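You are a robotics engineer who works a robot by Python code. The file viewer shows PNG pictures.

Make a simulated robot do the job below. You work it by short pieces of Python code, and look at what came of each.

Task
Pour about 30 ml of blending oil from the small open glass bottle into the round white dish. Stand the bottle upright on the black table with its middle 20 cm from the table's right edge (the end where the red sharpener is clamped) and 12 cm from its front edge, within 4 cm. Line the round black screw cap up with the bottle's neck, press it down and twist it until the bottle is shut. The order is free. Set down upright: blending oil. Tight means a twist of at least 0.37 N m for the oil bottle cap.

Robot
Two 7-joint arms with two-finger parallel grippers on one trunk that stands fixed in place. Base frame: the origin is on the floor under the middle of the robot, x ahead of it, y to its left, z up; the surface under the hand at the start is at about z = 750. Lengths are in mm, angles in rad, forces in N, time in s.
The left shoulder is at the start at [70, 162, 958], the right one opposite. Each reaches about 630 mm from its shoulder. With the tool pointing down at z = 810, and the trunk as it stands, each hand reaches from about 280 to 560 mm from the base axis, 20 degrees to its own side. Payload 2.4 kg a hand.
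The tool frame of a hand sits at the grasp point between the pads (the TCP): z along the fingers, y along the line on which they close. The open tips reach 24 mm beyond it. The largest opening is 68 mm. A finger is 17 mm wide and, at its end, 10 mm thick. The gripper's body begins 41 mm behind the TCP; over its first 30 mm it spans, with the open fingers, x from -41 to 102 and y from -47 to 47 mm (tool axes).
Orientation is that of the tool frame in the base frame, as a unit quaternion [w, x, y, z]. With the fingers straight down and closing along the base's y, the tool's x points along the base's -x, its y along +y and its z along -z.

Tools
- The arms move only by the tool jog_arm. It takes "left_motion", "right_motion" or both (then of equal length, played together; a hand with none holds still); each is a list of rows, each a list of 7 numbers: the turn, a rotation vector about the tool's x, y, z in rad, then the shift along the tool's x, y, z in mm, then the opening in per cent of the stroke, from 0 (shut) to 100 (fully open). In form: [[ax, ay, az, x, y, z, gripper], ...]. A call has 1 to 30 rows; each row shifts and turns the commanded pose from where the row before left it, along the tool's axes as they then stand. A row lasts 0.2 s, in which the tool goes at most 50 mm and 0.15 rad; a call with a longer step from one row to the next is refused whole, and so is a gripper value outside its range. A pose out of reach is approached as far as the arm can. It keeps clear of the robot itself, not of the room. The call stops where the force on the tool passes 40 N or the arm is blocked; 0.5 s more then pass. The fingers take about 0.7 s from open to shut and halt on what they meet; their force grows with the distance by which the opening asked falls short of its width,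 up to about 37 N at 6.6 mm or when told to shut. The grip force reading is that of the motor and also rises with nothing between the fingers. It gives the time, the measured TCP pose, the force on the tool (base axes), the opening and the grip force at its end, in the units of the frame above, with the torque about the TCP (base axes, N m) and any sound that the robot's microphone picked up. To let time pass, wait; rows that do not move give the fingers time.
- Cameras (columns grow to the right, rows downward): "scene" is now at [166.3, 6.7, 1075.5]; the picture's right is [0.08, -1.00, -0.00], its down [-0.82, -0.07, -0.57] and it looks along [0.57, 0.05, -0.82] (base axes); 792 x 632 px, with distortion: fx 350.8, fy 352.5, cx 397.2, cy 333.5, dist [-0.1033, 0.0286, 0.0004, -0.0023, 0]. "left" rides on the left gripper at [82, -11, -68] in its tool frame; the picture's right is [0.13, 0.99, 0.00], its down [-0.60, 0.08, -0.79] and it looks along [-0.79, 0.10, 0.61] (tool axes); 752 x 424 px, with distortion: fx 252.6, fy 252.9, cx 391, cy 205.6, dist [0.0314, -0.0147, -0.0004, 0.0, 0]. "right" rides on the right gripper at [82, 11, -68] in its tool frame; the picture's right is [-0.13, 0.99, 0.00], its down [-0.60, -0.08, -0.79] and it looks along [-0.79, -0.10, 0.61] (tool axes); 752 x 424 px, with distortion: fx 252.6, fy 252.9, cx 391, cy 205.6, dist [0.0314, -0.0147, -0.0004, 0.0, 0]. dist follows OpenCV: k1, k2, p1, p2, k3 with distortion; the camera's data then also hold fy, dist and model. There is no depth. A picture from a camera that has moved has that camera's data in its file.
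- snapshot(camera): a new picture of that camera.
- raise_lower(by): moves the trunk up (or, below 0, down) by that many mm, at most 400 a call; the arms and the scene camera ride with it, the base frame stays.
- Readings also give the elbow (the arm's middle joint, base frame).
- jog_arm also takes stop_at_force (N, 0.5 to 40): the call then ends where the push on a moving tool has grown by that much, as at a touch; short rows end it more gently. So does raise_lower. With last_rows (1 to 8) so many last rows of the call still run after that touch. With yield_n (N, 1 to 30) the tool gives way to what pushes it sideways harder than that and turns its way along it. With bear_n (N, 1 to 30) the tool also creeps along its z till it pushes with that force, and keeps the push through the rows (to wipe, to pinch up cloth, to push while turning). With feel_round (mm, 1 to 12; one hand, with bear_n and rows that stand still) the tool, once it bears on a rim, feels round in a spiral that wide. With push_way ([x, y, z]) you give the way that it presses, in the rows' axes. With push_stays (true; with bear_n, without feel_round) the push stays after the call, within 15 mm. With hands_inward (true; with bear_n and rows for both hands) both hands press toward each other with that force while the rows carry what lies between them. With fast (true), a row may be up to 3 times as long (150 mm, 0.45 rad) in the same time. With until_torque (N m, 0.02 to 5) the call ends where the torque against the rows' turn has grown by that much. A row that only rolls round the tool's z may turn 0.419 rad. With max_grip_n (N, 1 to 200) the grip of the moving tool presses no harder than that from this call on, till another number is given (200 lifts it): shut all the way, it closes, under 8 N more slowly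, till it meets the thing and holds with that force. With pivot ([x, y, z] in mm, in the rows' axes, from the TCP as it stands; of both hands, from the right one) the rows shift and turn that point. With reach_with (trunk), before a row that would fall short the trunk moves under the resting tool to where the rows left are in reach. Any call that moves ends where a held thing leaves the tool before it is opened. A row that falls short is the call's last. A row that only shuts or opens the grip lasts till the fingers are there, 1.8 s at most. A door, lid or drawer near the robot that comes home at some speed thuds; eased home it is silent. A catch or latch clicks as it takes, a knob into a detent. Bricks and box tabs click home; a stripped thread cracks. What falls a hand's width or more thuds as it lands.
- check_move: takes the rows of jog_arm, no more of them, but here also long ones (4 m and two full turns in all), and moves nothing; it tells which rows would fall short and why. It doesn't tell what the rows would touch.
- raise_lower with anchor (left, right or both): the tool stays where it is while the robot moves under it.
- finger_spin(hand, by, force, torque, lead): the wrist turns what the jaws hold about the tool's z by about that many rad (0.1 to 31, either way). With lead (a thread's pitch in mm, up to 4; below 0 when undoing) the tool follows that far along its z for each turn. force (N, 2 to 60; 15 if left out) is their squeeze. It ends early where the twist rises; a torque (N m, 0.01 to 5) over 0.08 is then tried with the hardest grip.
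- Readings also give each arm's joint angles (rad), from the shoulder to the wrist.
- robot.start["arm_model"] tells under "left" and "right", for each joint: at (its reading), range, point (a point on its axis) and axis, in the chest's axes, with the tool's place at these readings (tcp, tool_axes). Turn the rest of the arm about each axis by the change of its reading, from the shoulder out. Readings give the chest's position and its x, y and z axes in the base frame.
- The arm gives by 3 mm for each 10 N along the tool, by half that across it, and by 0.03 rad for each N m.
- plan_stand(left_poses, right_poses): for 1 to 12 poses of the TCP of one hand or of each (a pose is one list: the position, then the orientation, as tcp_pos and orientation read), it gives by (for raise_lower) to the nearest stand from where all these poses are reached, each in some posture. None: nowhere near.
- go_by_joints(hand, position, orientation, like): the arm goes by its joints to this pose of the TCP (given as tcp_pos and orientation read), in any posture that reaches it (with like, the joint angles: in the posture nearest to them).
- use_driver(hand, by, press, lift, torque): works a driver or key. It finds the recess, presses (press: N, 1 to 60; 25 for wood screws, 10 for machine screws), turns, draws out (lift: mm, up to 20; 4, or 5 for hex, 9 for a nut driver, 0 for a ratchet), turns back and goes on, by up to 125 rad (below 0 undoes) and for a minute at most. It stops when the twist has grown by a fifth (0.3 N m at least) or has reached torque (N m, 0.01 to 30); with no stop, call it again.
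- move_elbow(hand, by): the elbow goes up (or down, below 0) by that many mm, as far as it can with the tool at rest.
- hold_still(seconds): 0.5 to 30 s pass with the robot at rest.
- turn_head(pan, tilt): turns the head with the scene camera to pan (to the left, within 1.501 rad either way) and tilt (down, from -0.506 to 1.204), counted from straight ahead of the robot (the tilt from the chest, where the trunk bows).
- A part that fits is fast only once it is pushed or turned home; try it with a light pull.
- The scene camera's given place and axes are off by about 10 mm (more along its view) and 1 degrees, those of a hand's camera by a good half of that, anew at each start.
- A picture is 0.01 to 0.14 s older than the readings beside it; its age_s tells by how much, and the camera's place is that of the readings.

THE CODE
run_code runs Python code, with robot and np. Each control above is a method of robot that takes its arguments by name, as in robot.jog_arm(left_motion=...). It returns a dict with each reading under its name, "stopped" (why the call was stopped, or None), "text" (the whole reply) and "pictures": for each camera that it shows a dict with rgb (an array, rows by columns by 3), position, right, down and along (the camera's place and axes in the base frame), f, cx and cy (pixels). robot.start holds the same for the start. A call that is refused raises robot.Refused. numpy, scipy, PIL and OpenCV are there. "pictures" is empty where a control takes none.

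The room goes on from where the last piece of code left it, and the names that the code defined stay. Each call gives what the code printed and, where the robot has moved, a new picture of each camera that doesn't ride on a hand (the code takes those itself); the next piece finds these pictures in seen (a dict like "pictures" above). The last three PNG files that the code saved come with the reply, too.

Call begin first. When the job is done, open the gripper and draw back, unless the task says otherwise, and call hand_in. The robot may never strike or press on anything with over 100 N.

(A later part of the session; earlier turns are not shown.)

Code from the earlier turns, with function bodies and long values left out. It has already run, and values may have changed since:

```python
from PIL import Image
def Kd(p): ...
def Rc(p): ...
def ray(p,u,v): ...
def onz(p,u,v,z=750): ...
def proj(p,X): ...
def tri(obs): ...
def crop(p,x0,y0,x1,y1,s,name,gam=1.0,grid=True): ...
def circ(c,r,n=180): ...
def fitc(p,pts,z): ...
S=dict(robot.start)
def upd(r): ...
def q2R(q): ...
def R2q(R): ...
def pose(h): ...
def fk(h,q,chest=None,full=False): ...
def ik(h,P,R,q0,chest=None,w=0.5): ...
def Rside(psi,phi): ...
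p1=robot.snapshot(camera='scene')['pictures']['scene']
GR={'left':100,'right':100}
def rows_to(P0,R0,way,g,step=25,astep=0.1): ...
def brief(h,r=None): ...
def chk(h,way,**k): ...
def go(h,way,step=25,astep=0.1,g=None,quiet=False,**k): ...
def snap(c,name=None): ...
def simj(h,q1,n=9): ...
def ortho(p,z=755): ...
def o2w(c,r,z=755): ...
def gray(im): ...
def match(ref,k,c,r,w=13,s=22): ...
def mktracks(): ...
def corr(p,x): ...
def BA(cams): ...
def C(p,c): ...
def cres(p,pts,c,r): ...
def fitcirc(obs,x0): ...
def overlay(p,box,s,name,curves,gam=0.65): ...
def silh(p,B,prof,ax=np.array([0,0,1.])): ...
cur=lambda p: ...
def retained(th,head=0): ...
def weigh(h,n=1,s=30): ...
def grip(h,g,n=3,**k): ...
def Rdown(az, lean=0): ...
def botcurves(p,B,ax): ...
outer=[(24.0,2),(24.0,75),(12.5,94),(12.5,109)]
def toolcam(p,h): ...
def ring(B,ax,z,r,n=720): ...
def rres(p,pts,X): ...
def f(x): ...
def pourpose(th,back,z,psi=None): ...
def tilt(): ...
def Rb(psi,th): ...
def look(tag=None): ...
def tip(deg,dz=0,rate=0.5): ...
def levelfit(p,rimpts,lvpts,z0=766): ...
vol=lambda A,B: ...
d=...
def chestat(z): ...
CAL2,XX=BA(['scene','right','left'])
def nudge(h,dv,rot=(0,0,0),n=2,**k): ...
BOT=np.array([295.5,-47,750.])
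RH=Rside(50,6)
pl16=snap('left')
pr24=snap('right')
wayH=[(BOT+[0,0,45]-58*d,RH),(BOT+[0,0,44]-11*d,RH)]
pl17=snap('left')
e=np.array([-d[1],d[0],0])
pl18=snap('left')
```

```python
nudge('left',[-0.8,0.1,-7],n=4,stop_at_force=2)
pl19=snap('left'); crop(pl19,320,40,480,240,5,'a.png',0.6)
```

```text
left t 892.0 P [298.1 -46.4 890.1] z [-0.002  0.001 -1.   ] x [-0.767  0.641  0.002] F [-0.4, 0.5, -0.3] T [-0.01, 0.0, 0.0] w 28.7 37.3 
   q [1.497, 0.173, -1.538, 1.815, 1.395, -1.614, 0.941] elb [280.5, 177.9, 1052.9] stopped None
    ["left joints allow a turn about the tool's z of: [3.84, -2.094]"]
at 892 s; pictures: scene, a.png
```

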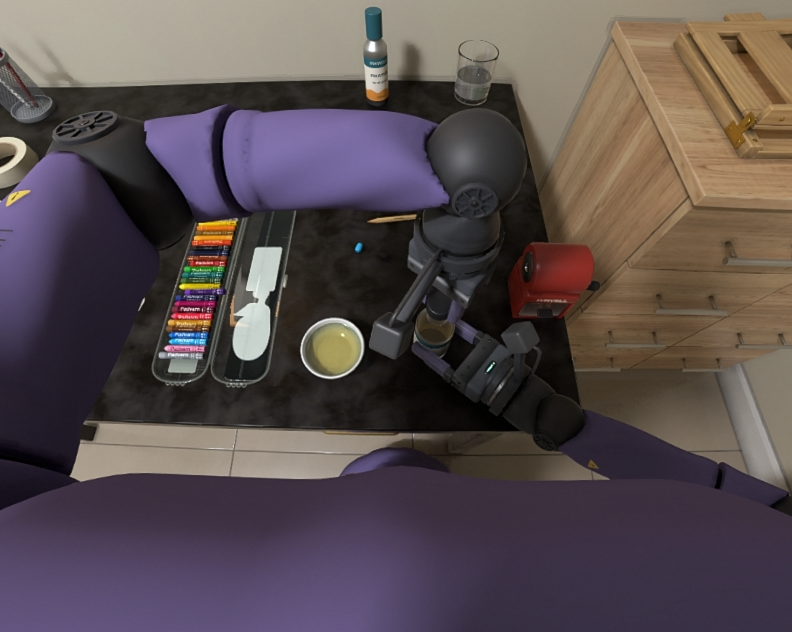

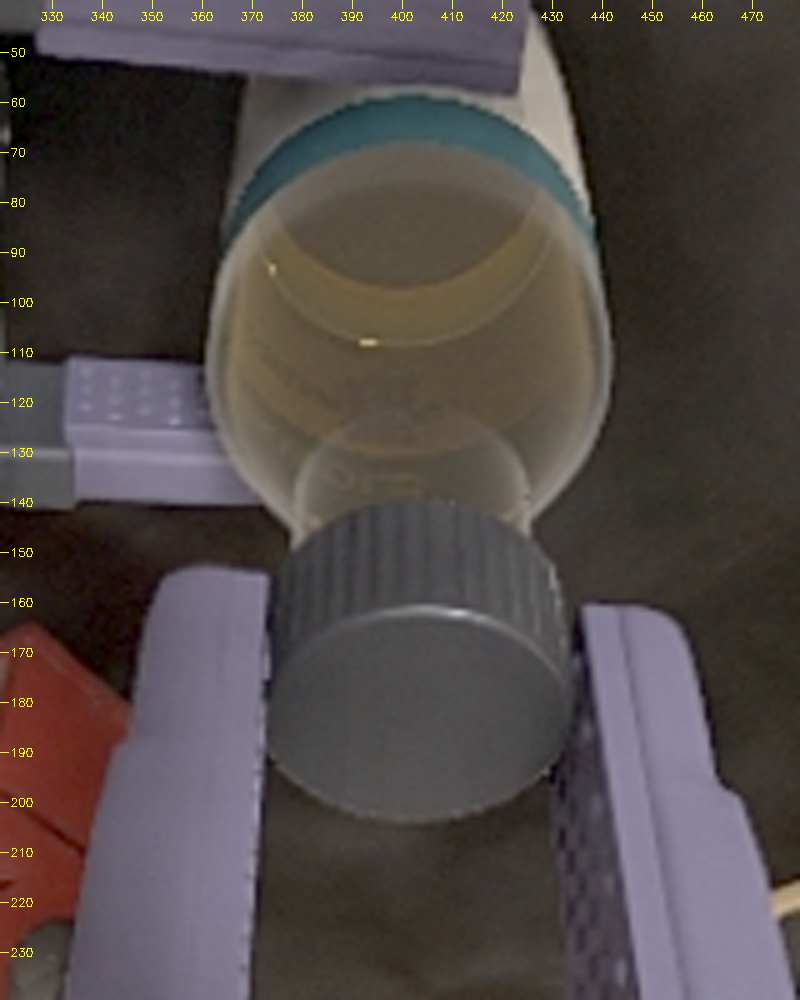

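```python
nudge('left',[-0.3,0.5,-18],n=18,stop_at_force=4)
r=upd(robot.hold_still(seconds=1.5)); print(r['left_mean force'],r['right_mean force']); brief('left'); brief('right')
pl20=snap('left'); crop(pl20,320,40,480,240,5,'a.png',0.6)
pr27=snap('right'); crop(pr27,280,0,480,140,5,'b.png',0.6);
```

```text
left t 895.2 P [298.4 -46.6 877.5] z [-0.002  0.005 -1.   ] x [-0.767  0.641  0.005] F [0.5, 0.5, -1.5] T [0.04, 0.0, -0.02] w 28.7 37.2 
   q [1.475, 0.171, -1.557, 1.803, 1.368, -1.597, 0.934] elb [283.2, 176.2, 1046.7] stopped stopped in row 14 (left hand): the force on the tool changed by as much as was asked; the commanded pose now lies on the row's line, as far along as the tool got
    ["left joints allow a turn about the tool's z of: [3.84, -2.269]", "stopped in row 14 (left hand): the force on the tool changed by as much as was asked; the commanded pose now lies on the row's line, as far along as the tool got"]
[-0.02, 0.09, -1.05] [0.02, 0.2, 0.15]
left t 896.7 P [298.5 -46.4 877.5] z [-0.002 -0.006 -1.   ] x [-0.765  0.645 -0.002] F [0.4, -0.5, -0.1] T [0.12, -0.02, 0.02] w 28.7 36.6 
   q [1.473, 0.175, -1.557, 1.806, 1.367, -1.593, 0.925] elb [281.9, 178.3, 1044.5] stopped None
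right t 896.7 P [288.  -56.4 793.7] z [ 0.643  0.758 -0.107] x [0.075 0.077 0.994] F [0.4, 0.3, 0.1] T [-0.17, 0.04, 0.01] w 46.2 36.7 
   q [0.086, 0.873, -0.969, 1.894, -2.396, -0.326, -0.248] elb [57.0, -332.7, 922.9] stopped None
at 897 s; pictures: scene, a.png, b.png
```

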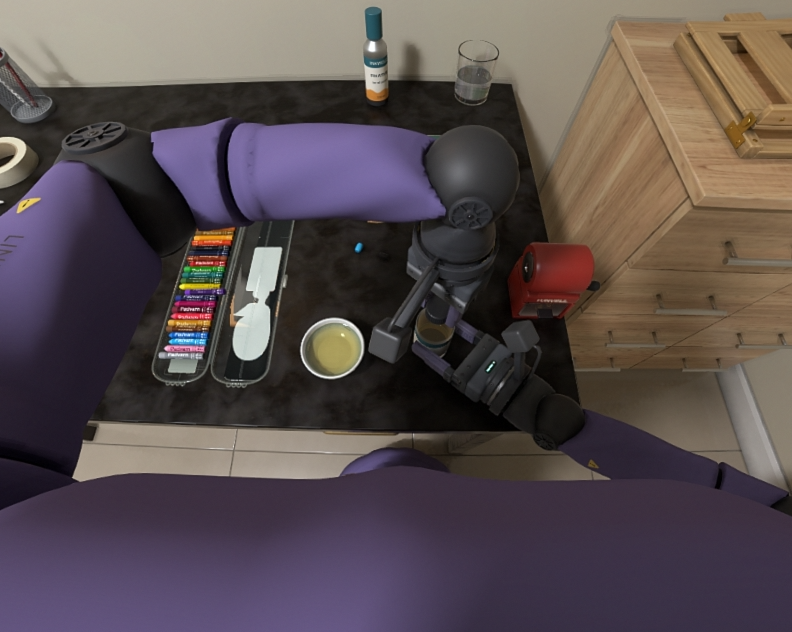

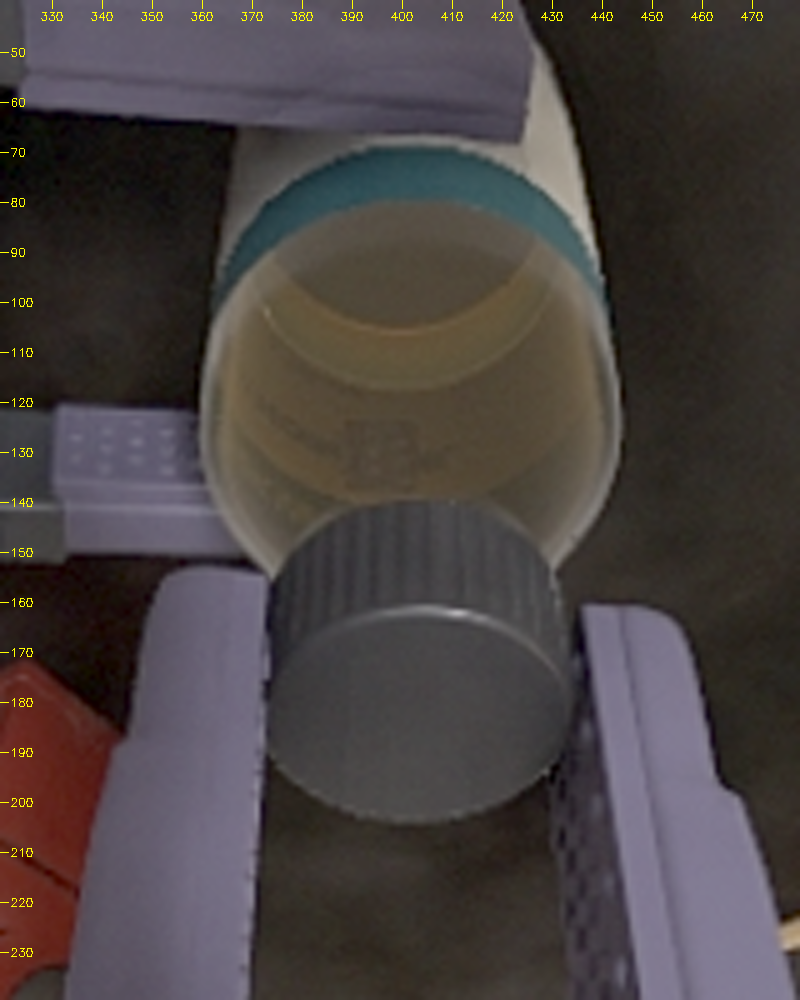

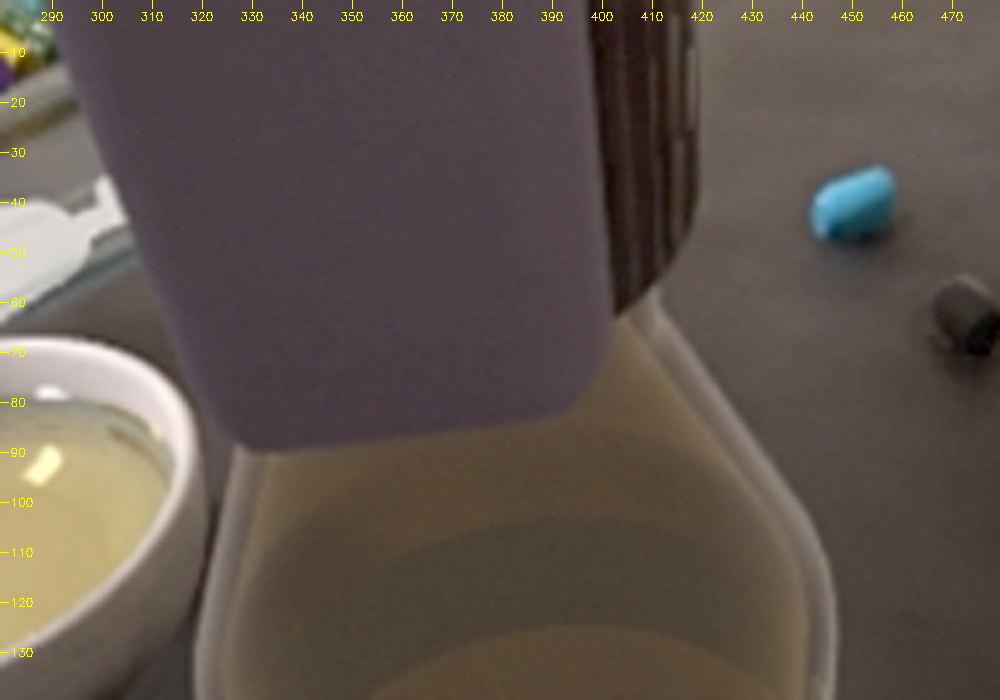

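```python
def az(h='left'):
    P,R=pose(h); return round(float(np.degrees(np.arctan2(R[1,0],R[0,0]))),1)
def tw(n,a,**k):
    r=upd(robot.jog_arm(left_motion=[[0,0,a,0,0,0,GR['left']]]*n,**k))
    print('az',az(),'P',S['left_tcp_pos'],'F',S['left_force'],'T',S['left_ft_torque'],'| R F',S['right_force'],'T',S['right_ft_torque'],'w',S['left_grip_width'],S['left_grasp_force'],r['stopped'])
    ex=[l for l in r['text'].split('\n') if not l.startswith(('left_','right_','clock','trunk travel','chest','head pan','stopped','left joints'))]
    if ex: print('    ',ex)
    return r
tw(4,0,bear_n=6)
for i in range(3):
    r=tw(9,0.06,bear_n=6,until_torque=0.2)
    if r['stopped']: break
pl21=snap('left'); crop(pl21,280,20,520,240,4,'a.png',0.6)
pr28=snap('right','b.png')
```

```text
az 139.8 P [298.5, -46.4, 877.4] F [-0.5, 2.0, 7.8] T [0.15, 0.02, 0.04] | R F [0.0, -0.1, -0.5] T [-0.12, 0.02, -0.06] w 28.7 37.0 None
az 109.1 P [298.3, -46.7, 877.1] F [-2.5, 0.6, 6.9] T [0.13, -0.01, 0.04] | R F [2.7, -0.1, 0.4] T [-0.08, 0.06, -0.03] w 28.7 37.5 None
az 78.0 P [298.9, -46.0, 877.9] F [-2.2, 0.5, 4.2] T [0.05, 0.16, 0.05] | R F [2.2, 0.0, 0.7] T [-0.09, 0.11, -0.03] w 28.7 36.9 None
az 47.3 P [298.7, -45.7, 877.6] F [-4.1, 1.2, 4.5] T [0.05, 0.16, 0.03] | R F [2.0, -0.7, -0.8] T [-0.06, 0.17, -0.05] w 28.7 36.7 None
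at 904 s; pictures: scene, a.png, b.png
```

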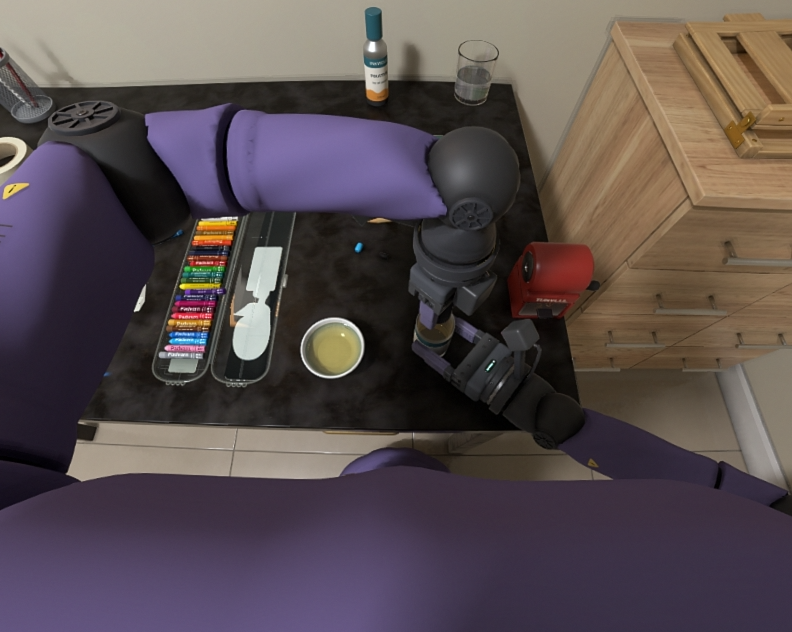

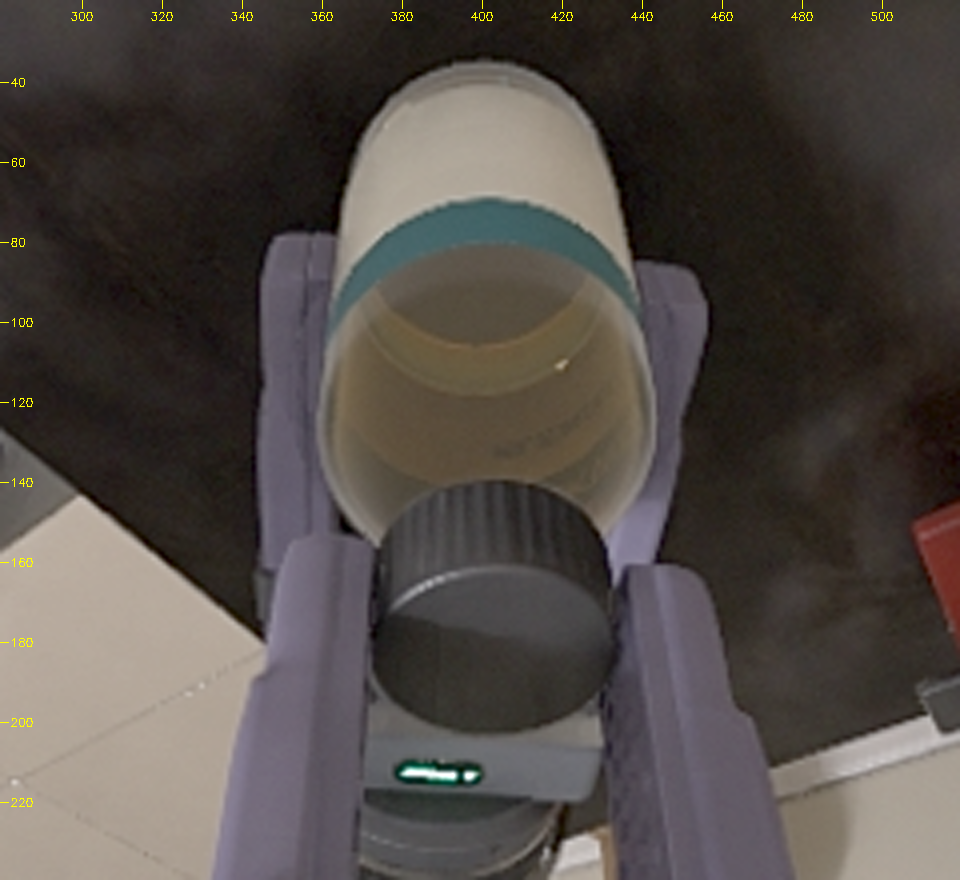

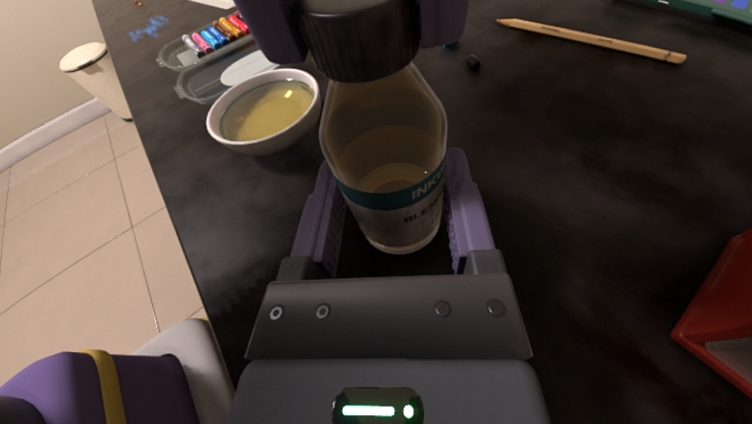

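```python
for i in range(3):
    r=tw(9,0.06,bear_n=6,until_torque=0.2)
    if r['stopped']: break
pl22=snap('left'); crop(pl22,280,20,520,240,4,'a.png',0.6)
pr29=snap('right','b.png')
```

```text
az 16.0 P [297.9, -45.4, 877.9] F [-5.2, 0.9, 4.6] T [0.15, 0.24, 0.02] | R F [3.8, 0.1, -0.1] T [-0.04, 0.16, -0.07] w 28.7 37.3 None
az -14.8 P [297.9, -45.1, 877.5] F [-4.8, 0.7, 4.1] T [0.16, 0.16, 0.02] | R F [3.1, -0.3, -0.5] T [-0.02, 0.14, -0.05] w 28.7 36.6 None
az -45.8 P [298.5, -44.6, 876.2] F [-2.4, 3.4, 4.5] T [0.19, 0.07, 0.03] | R F [1.9, -2.2, -0.2] T [0.08, 0.09, -0.06] w 28.7 37.2 None
at 911 s; pictures: scene, a.png, b.png
```

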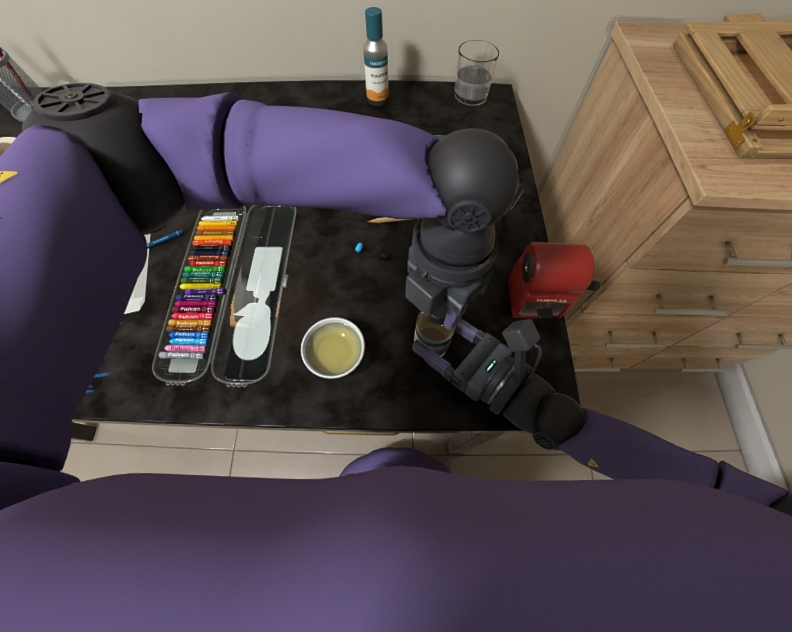

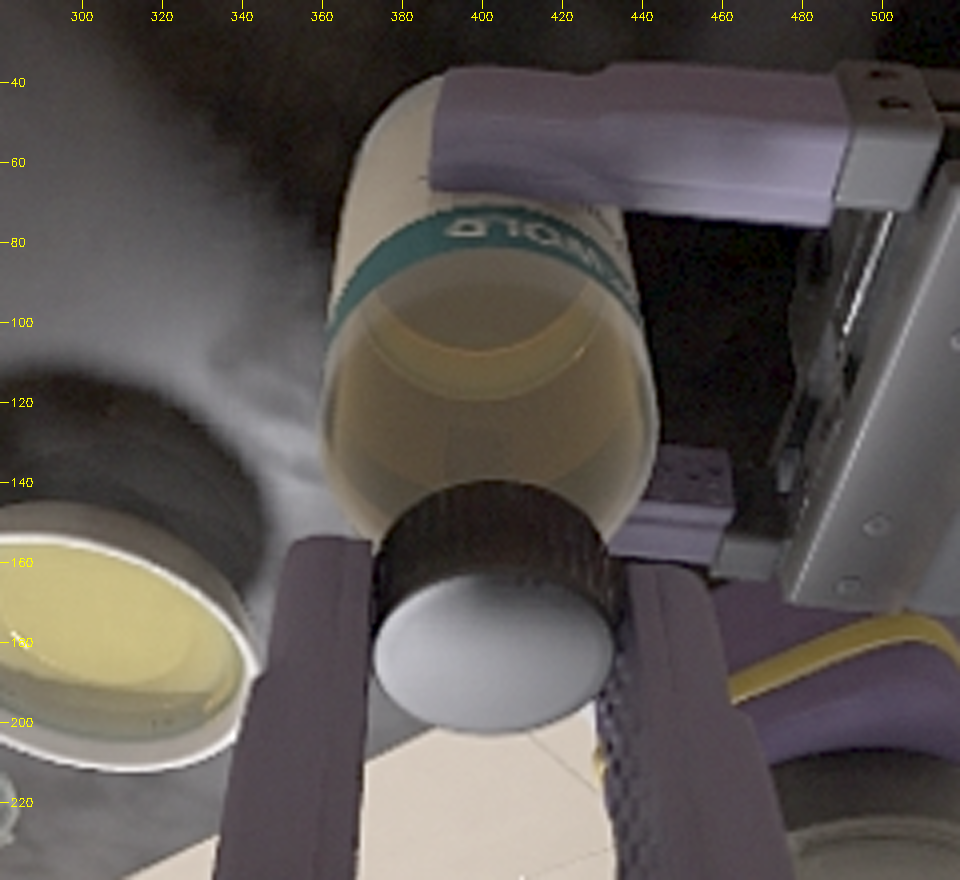

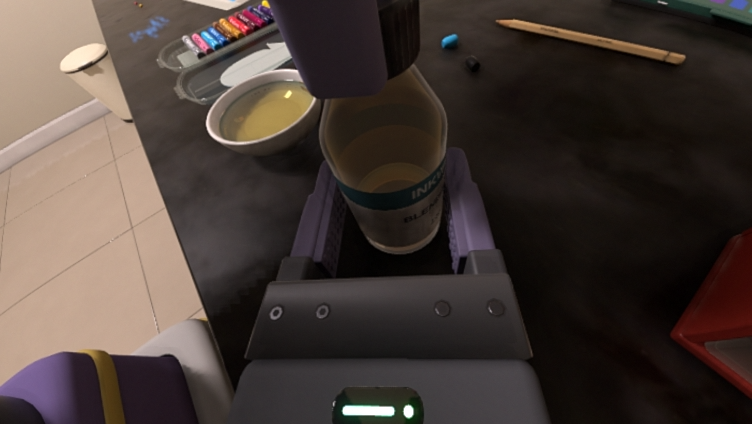

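```python
grip('left',58,n=2)
P,R=pose('left')
go('left',[([298.0,-45.5,875.8],Rdown(50)),([298.0,-45.5,875.5],Rdown(145))],astep=0.14,stop_at_force=6)
pl23=snap('left'); crop(pl23,280,20,520,240,4,'a.png',0.6)
pr30=snap('right','b.png')
```

```text
left t 912.4 P [298.5 -44.4 876.7] z [-0.006  0.002 -1.   ] x [ 0.697 -0.717 -0.006] F [0.5, -0.9, -0.1] T [0.01, -0.03, -0.01] w 39.7 0.1 
   q [1.574, 0.171, -1.665, 1.806, 1.445, -1.487, -2.295] elb [286.3, 178.4, 1066.7] stopped None
    ["left joints allow a turn about the tool's z of: [0.698, -5.411]"]
left t 917.6 P [299.3 -47.6 873.6] z [ 0.004  0.001 -1.   ] x [-0.821  0.571 -0.003] F [0.7, 0.2, 0.2] T [0.0, -0.01, -0.03] w 39.7 0.0 
   q [1.372, 0.162, -1.468, 1.799, 1.279, -1.686, 0.997] elb [276.4, 176.1, 1022.7] stopped None
    ["left joints allow a turn about the tool's z of: [4.014, -2.094]"]
at 918 s; pictures: scene, a.png, b.png
```

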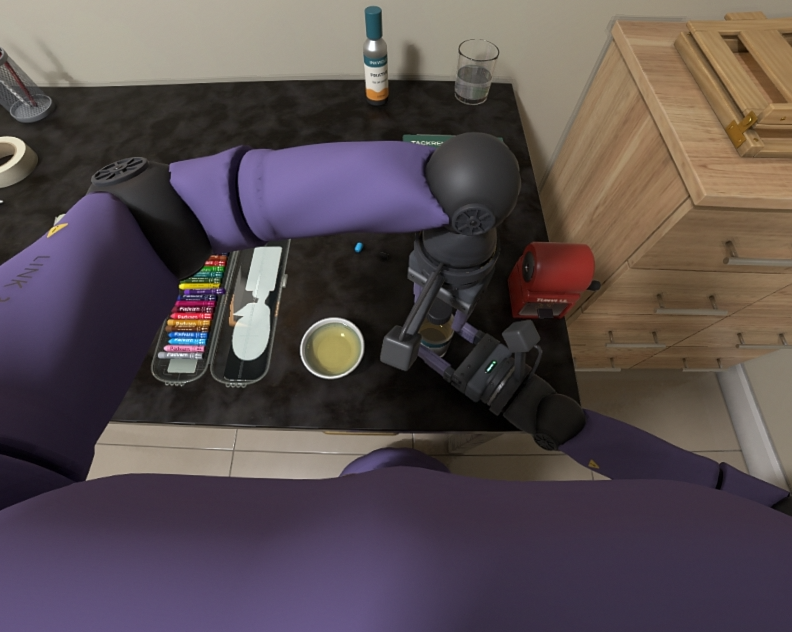

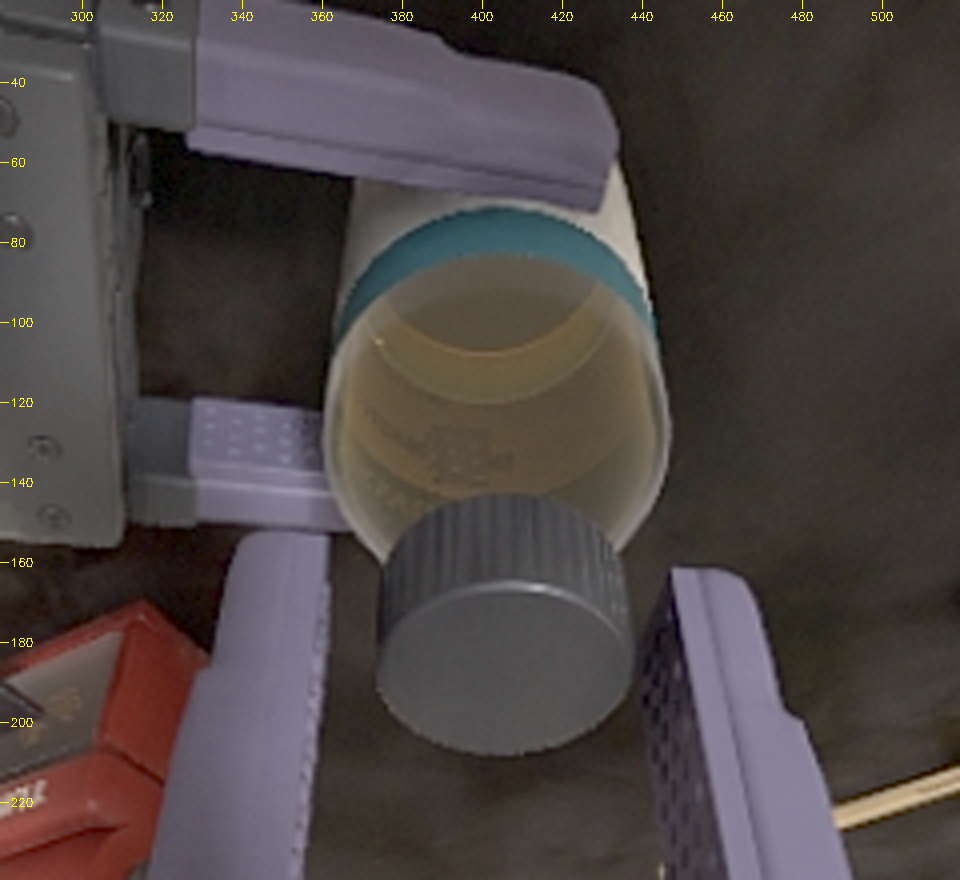

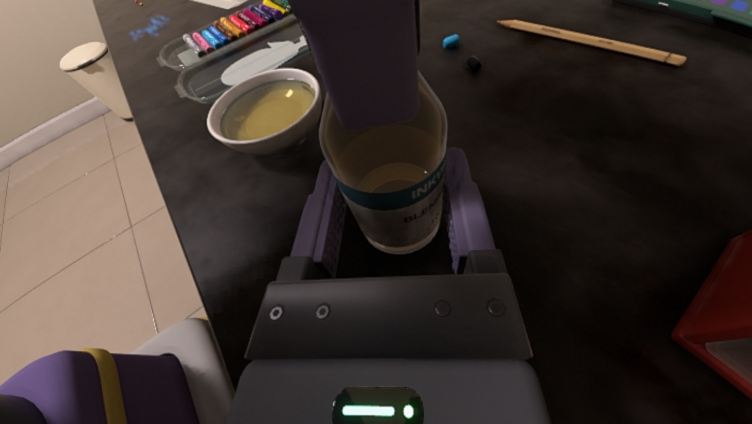

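```python
nudge('left',[-0.6,1.0,1.2])
grip('left',0,n=3)
for i in range(6):
    r=tw(11,0.05,bear_n=6,until_torque=0.15)
    if r['stopped'] or S['left_ft_torque'][2]>0.15: break
pl24=snap('left'); crop(pl24,280,20,520,240,4,'a.png',0.6)
pr31=snap('right','b.png')
```

```text
left t 918.3 P [296.6 -46.8 874.3] z [ 0.002 -0.001 -1.   ] x [-0.819  0.574 -0.002] F [0.1, 0.3, -0.7] T [0.0, 0.01, 0.01] w 39.7 0.0 
   q [1.374, 0.162, -1.466, 1.803, 1.279, -1.688, 0.997] elb [276.4, 176.1, 1022.7] stopped None
    ["left joints allow a turn about the tool's z of: [4.014, -2.094]"]
left t 919.2 P [296.9 -46.3 874.8] z [ 0.003 -0.005 -1.   ] x [-0.819  0.574 -0.005] F [0.3, 1.8, 0.0] T [0.01, -0.05, 0.02] w 28.7 37.0 
   q [1.372, 0.168, -1.463, 1.808, 1.279, -1.684, 0.995] elb [278.0, 175.8, 1024.4] stopped None
    ["left joints allow a turn about the tool's z of: [4.014, -2.094]"]
az 113.4 P [296.3, -46.5, 874.4] F [0.6, 0.9, 4.7] T [-0.01, 0.13, 0.04] | R F [0.3, -0.2, 0.6] T [-0.05, -0.08, -0.07] w 28.7 36.8 None
az 82.7 P [296.4, -46.7, 874.2] F [0.3, 0.5, -1.5] T [0.02, 0.02, 0.07] | R F [0.6, 0.6, 1.1] T [0.0, -0.04, -0.03] w 28.7 37.1 stopped in row 11 (left hand): the torque grew by the amount asked; the commanded pose is now the measured one
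at 925 s; pictures: scene, a.png, b.png
```

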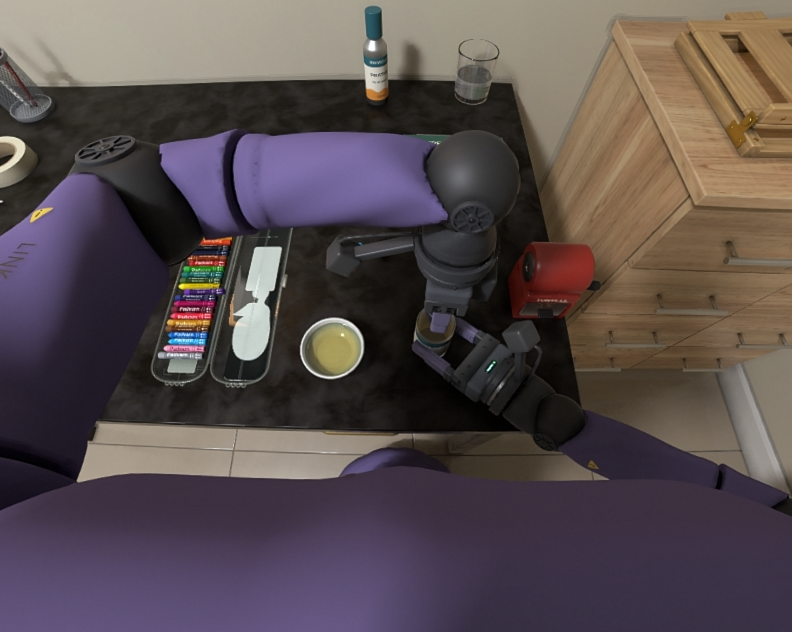

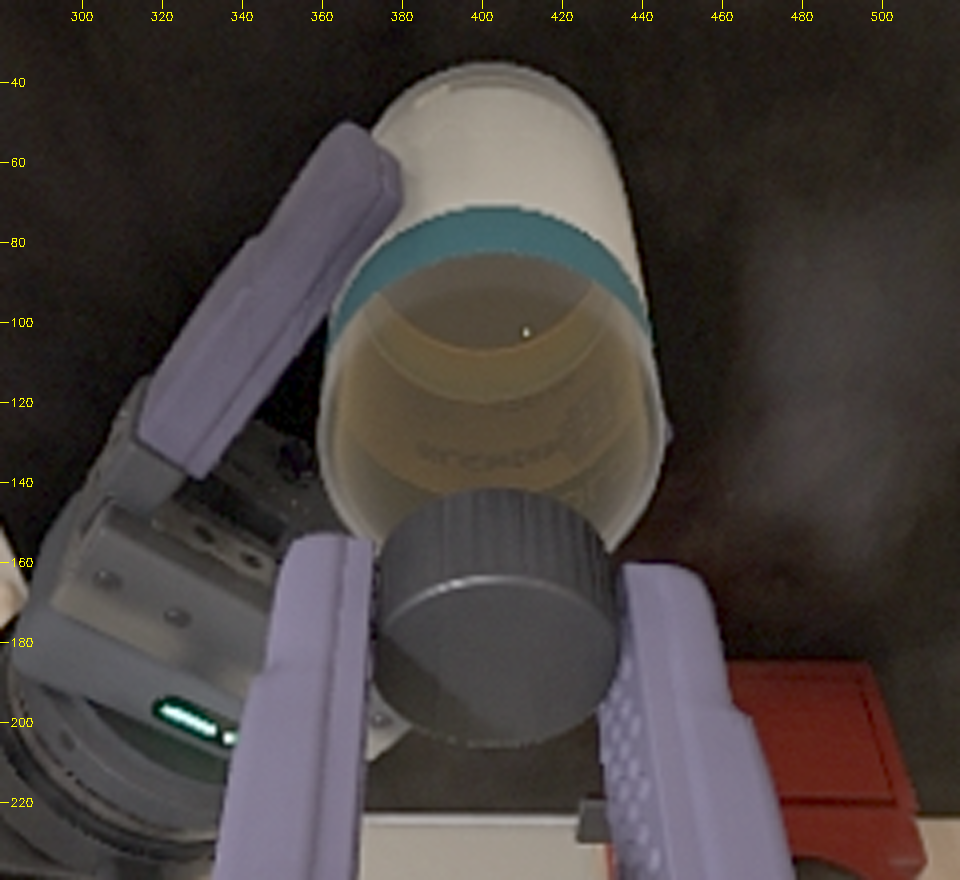

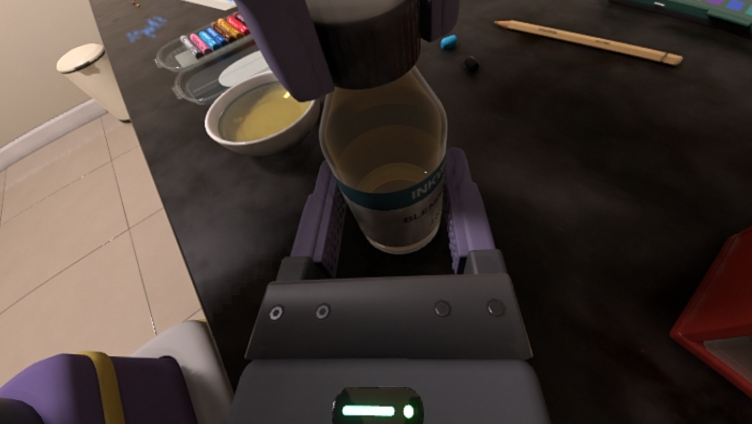

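```python
log=[]
for i in range(14):
    r=tw(2,0.015,bear_n=6)
    t=(S['left_ft_torque'][2]); log.append((az(),t,S['right_ft_torque'][2]))
    if r['stopped'] or t>=0.47: break
print(log)
pr32=snap('right','b.png')
```

```text
az 81.5 P [296.3, -46.6, 874.0] F [0.5, 0.3, 7.7] T [0.0, 0.07, 0.21] | R F [-0.9, -1.0, -0.2] T [-0.14, -0.03, -0.23] w 28.7 37.1 None
az 80.2 P [296.2, -46.6, 874.0] F [-1.0, 0.1, 5.5] T [-0.05, 0.16, 0.25] | R F [0.0, 1.7, -0.8] T [-0.05, -0.08, -0.26] w 28.7 37.0 None
az 78.1 P [296.4, -46.6, 874.0] F [-0.5, -0.9, 4.7] T [0.01, 0.11, 0.29] | R F [-1.2, 1.0, 0.2] T [-0.05, -0.06, -0.3] w 28.7 36.3 None
az 76.6 P [296.4, -46.6, 874.0] F [-1.9, -0.1, 5.9] T [0.0, 0.1, 0.34] | R F [-0.6, 0.4, 0.8] T [-0.04, -0.03, -0.32] w 28.7 37.4 None
az 75.0 P [296.4, -46.6, 874.0] F [-1.3, -0.3, 4.9] T [0.0, 0.14, 0.4] | R F [-0.7, 1.7, 1.4] T [-0.04, -0.04, -0.4] w 28.7 37.2 None
az 73.2 P [296.3, -46.7, 873.9] F [-0.5, -0.3, 4.3] T [-0.03, 0.14, 0.47] | R F [0.4, 1.3, 1.3] T [-0.11, -0.06, -0.45] w 28.7 37.1 None
[(81.5, 0.21, -0.23), (80.2, 0.25, -0.26), (78.1, 0.29, -0.3), (76.6, 0.34, -0.32), (75.0, 0.4, -0.4), (73.2, 0.47, -0.45)]
at 929 s; pictures: scene, b.png
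```

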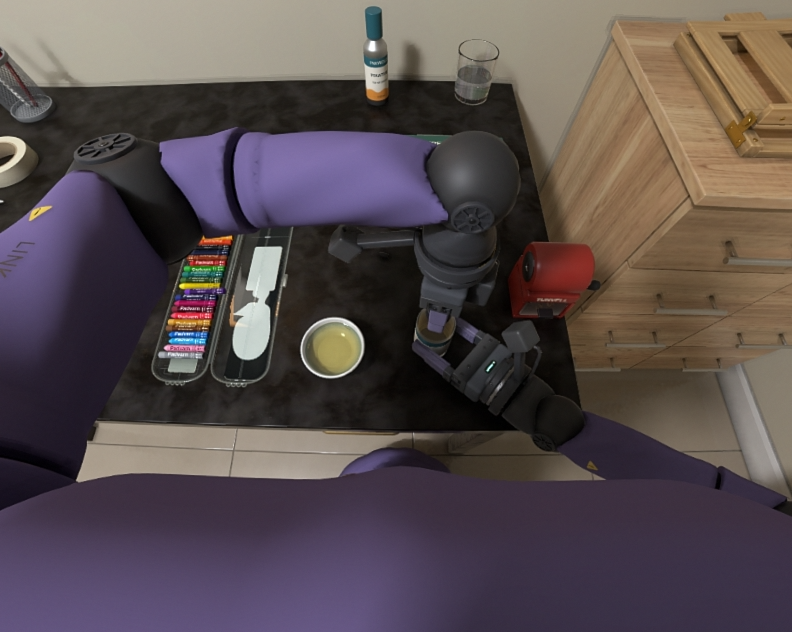

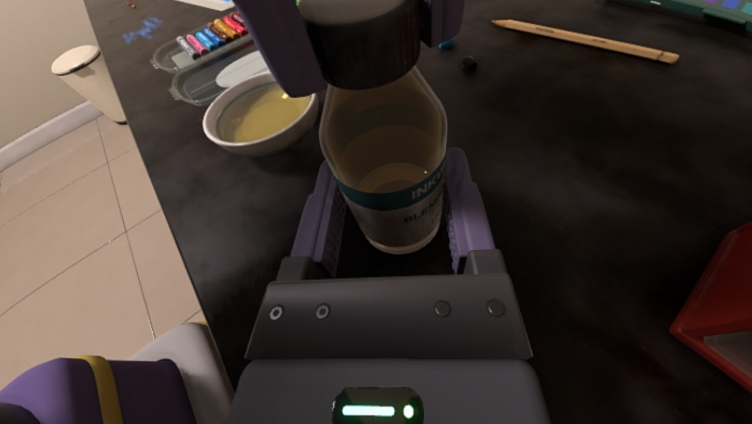

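```python
r=tw(2,0.012,bear_n=6)
T=[]
for i in range(3):
    r=upd(robot.hold_still(seconds=0.5)); T.append((r['left_ft_torque'][2],r['right_ft_torque'][2]))
print(T)
grip('left',65,n=2)
P,R=pose('left')
go('left',[(P+[0,0,45],R)],step=6)
pl25=snap('left'); crop(pl25,280,0,520,240,4,'a.png',0.6)
brief('right')
```

```text
az 72.0 P [296.2, -46.6, 873.9] F [-1.4, -0.1, 8.0] T [-0.03, 0.15, 0.48] | R F [0.1, 1.2, 0.9] T [-0.01, -0.02, -0.45] w 28.7 37.3 None
[(0.45, -0.49), (0.45, -0.43), (0.48, -0.47)]
left t 932.7 P [296.2 -46.8 873.9] z [-0.008  0.001 -1.   ] x [ 0.306  0.952 -0.001] F [0.5, 0.2, -0.2] T [-0.01, 0.0, 0.0] w 44.5 0.0 
   q [1.445, 0.168, -1.541, 1.796, 1.347, -1.609, -0.264] elb [280.0, 177.2, 1038.4] stopped None
    ["left joints allow a turn about the tool's z of: [2.618, -3.491]"]
left t 934.7 P [299.7 -47.2 916.3] z [ 0.  0. -1.] x [0.325 0.946 0.   ] F [-0.4, 0.4, -0.4] T [0.01, 0.03, 0.04] w 44.5 0.1 
   q [1.531, 0.164, -1.457, 1.824, 1.445, -1.693, -0.258] elb [283.9, 177.3, 1058.7] stopped None
    ["left joints allow a turn about the tool's z of: [2.618, -3.316]"]
right t 934.7 P [288.3 -56.9 794.1] z [ 0.647  0.755 -0.105] x [0.074 0.075 0.994] F [-0.3, -0.6, 0.2] T [-0.02, -0.03, 0.01] w 46.2 36.9 
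   q [0.075, 0.871, -0.958, 1.901, -2.389, -0.323, -0.257] elb [56.8, -331.8, 921.4] stopped None
at 935 s; pictures: scene, a.png
```

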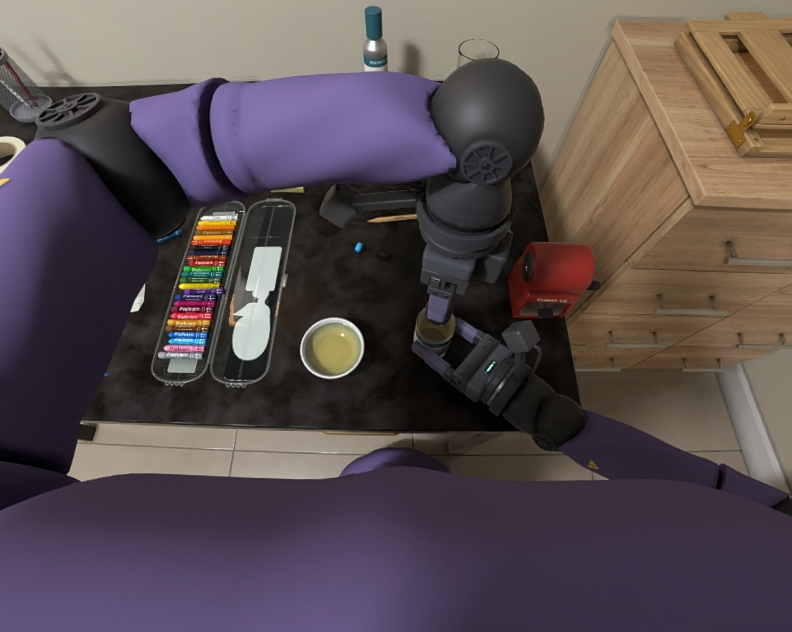

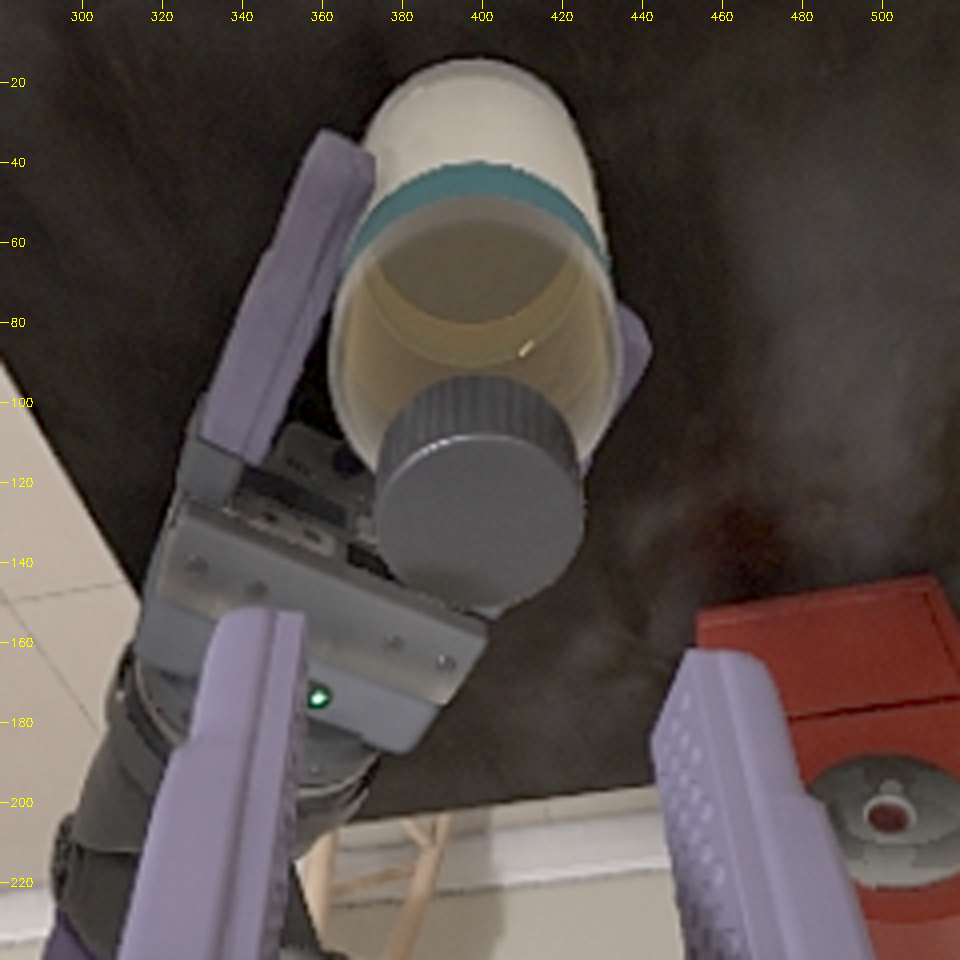

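```python
go('left',[([330,20,970],Rdown(110)),([340,230,980],Rdown(140))],step=20,g=100)
grip('right',100,n=2)
P,R=pose('right')
go('right',[(P-55*d+[0,0,4],R)],step=6)
go('right',[(BOT+[0,0,75]-85*d,Rside(50,5))],step=8,astep=0.04)
pr33=snap('right'); 
ps=snap('scene')
cS=corr(ps,CAL2['scene']); cR=C(pr33,'right')
Bf=np.array([295.3,-46.5,750.]); up=np.array([0,0,1.])
cv=lambda p:[(silh(p,Bf,outer[:3]),(255,0,0)),(circ(Bf+[0,0,111.5],15,40),(0,255,0)),(circ(Bf+[0,0,96.5],15,40),(0,255,255))]
overlay(cR,(330,0,460,190),6,'a.png',cv(cR),0.55)
overlay(cS,(290,280,480,440),6,'b.png',[(silh(cS,Bf,outer[:3]),(255,0,0))],0.6);
```

```text
left t 938.7 P [338.3 232.2 979.5] z [-0.003 -0.008 -1.   ] x [-0.767  0.641 -0.003] F [-0.9, 0.1, 0.4] T [-0.03, -0.01, -0.03] w 68.0 0.0 
   q [1.595, 1.148, -1.253, 1.957, 1.635, -1.799, 0.115] elb [165.9, 371.0, 1093.0] stopped None
    ["left joints allow a turn about the tool's z of: [2.967, -2.793]"]
right t 940.0 P [288.7 -56.5 794.2] z [ 0.648  0.754 -0.107] x [0.075 0.077 0.994] F [0.1, 0.3, 0.5] T [-0.01, 0.0, -0.04] w 67.8 0.1 
   q [0.084, 0.871, -0.97, 1.887, -2.395, -0.333, -0.246] elb [57.5, -330.4, 923.2] stopped None
    ["right joints allow a turn about the tool's z of: [3.665, -3.142]"]
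right t 942.4 P [253.5 -97.5 797. ] z [ 0.647  0.755 -0.106] x [0.076 0.075 0.994] F [-0.1, 0.2, 0.4] T [0.0, 0.0, 0.02] w 67.8 0.1 
   q [-0.03, 1.059, -0.981, 1.944, -2.393, -0.511, -0.234] elb [45.2, -357.6, 961.0] stopped None
    ["right joints allow a turn about the tool's z of: [3.491, -3.142]"]
right t 943.9 P [ 241.6 -113.1  825.7] z [ 0.642  0.761 -0.09 ] x [0.054 0.072 0.996] F [-0.4, -0.1, 0.3] T [0.03, -0.02, -0.02] w 67.8 0.0 
   q [-0.117, 1.197, -0.927, 2.079, -2.328, -0.555, -0.29] elb [37.7, -375.8, 990.2] stopped None
    ["right joints allow a turn about the tool's z of: [3.491, -3.142]"]
at 944 s; pictures: scene, a.png, b.png
```

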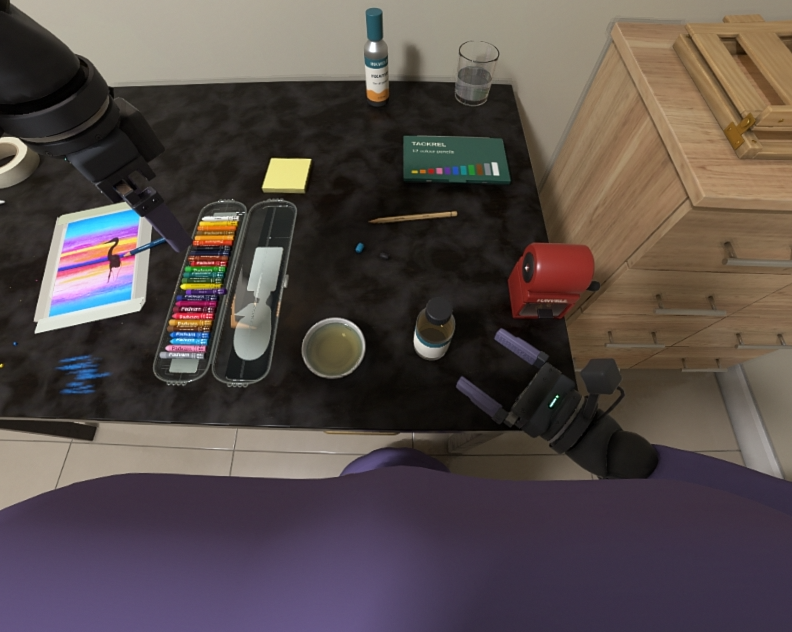

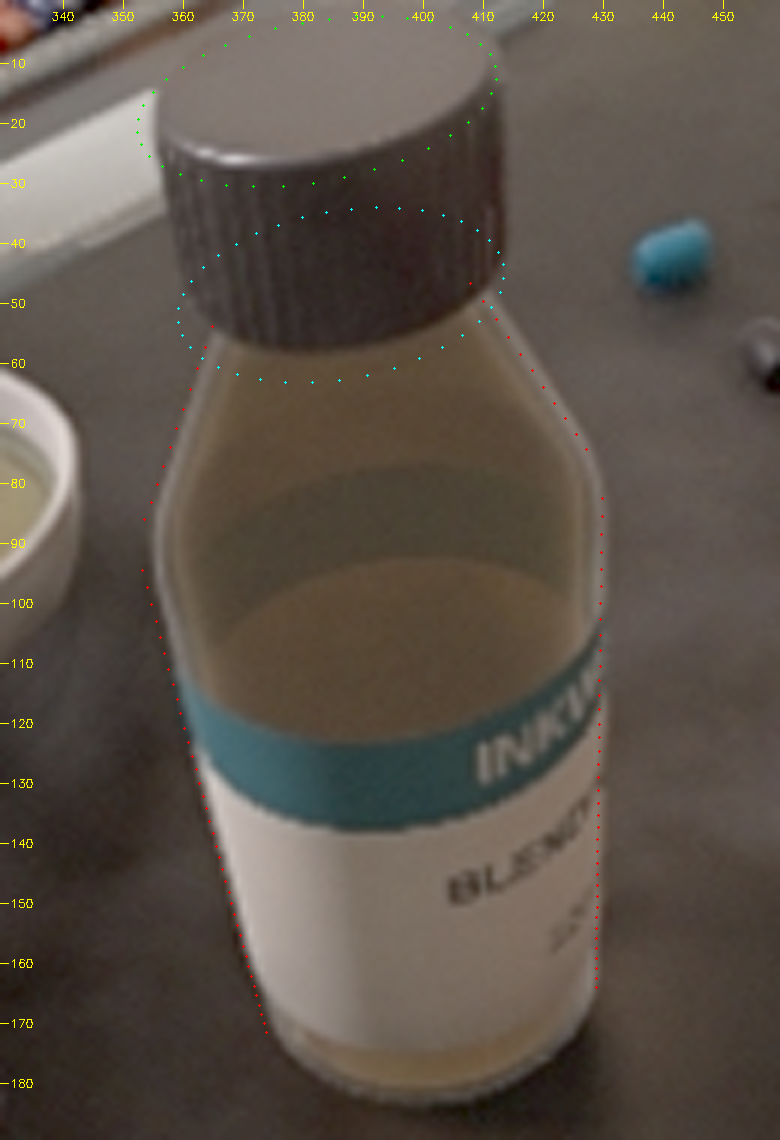

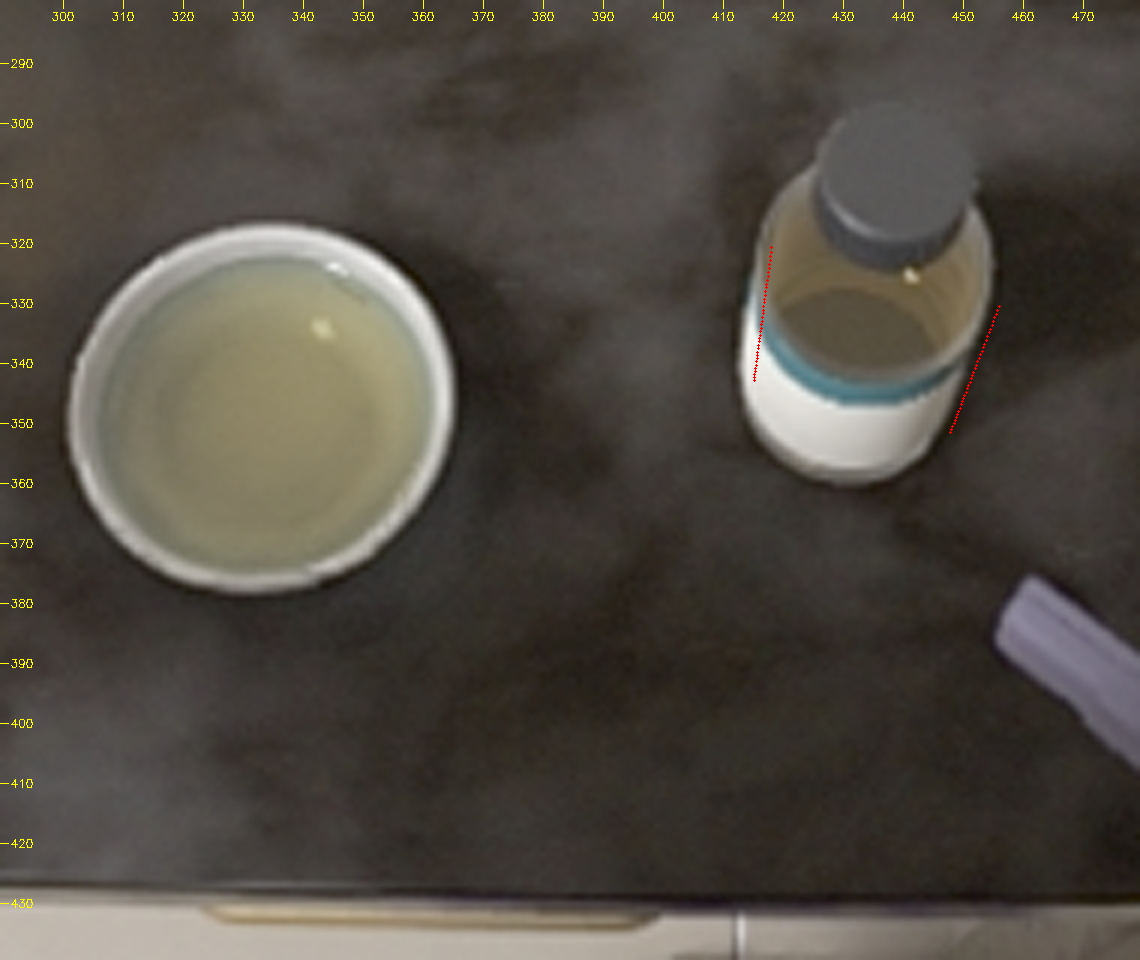

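```python
go('right',[([232,-215,875],Rside(53,10))],step=12,astep=0.04)
upd(robot.hold_still(seconds=2))
pf=snap('scene'); cS=corr(pf,CAL2['scene'])
bb=fitc(cS,[(413.2,346),(416,353),(422,358.3),(430,360.3),(439,358),(445,352)],752)[0]
fr=onz(cS,582,430); ff=onz(cS,430,429.8); rr=onz(cS,570,357)
print('bottle',bb,'corner',fr,'front',ff,'right',rr,'-> from right',bb[1]-rr[1],'from front',bb[0]-ff[0])
Image.fromarray(np.hstack([ortho(corr(p1,CAL2['scene'])),ortho(cS)])).save('a.png')
```

```text
right t 946.5 P [ 232.3 -218.2  874.5] z [ 0.591  0.788 -0.171] x [0.106 0.135 0.985] F [0.4, 0.6, 0.7] T [-0.02, 0.0, 0.02] w 67.8 0.0 
   q [-0.159, 1.737, -0.969, 2.072, -2.342, -0.939, 0.005] elb [66.4, -401.1, 1111.7] stopped None
    ["right joints allow a turn about the tool's z of: [3.316, -2.967]"]
bottle [296.906 -43.882  23.814] corner [ 177.632 -245.486  750.   ] front [179.088 -41.608 750.   ] right [ 280.22  -246.342  750.   ] -> from right 202.460313958732 from front 117.81780593609963
at 948 s; pictures: scene, a.png
```

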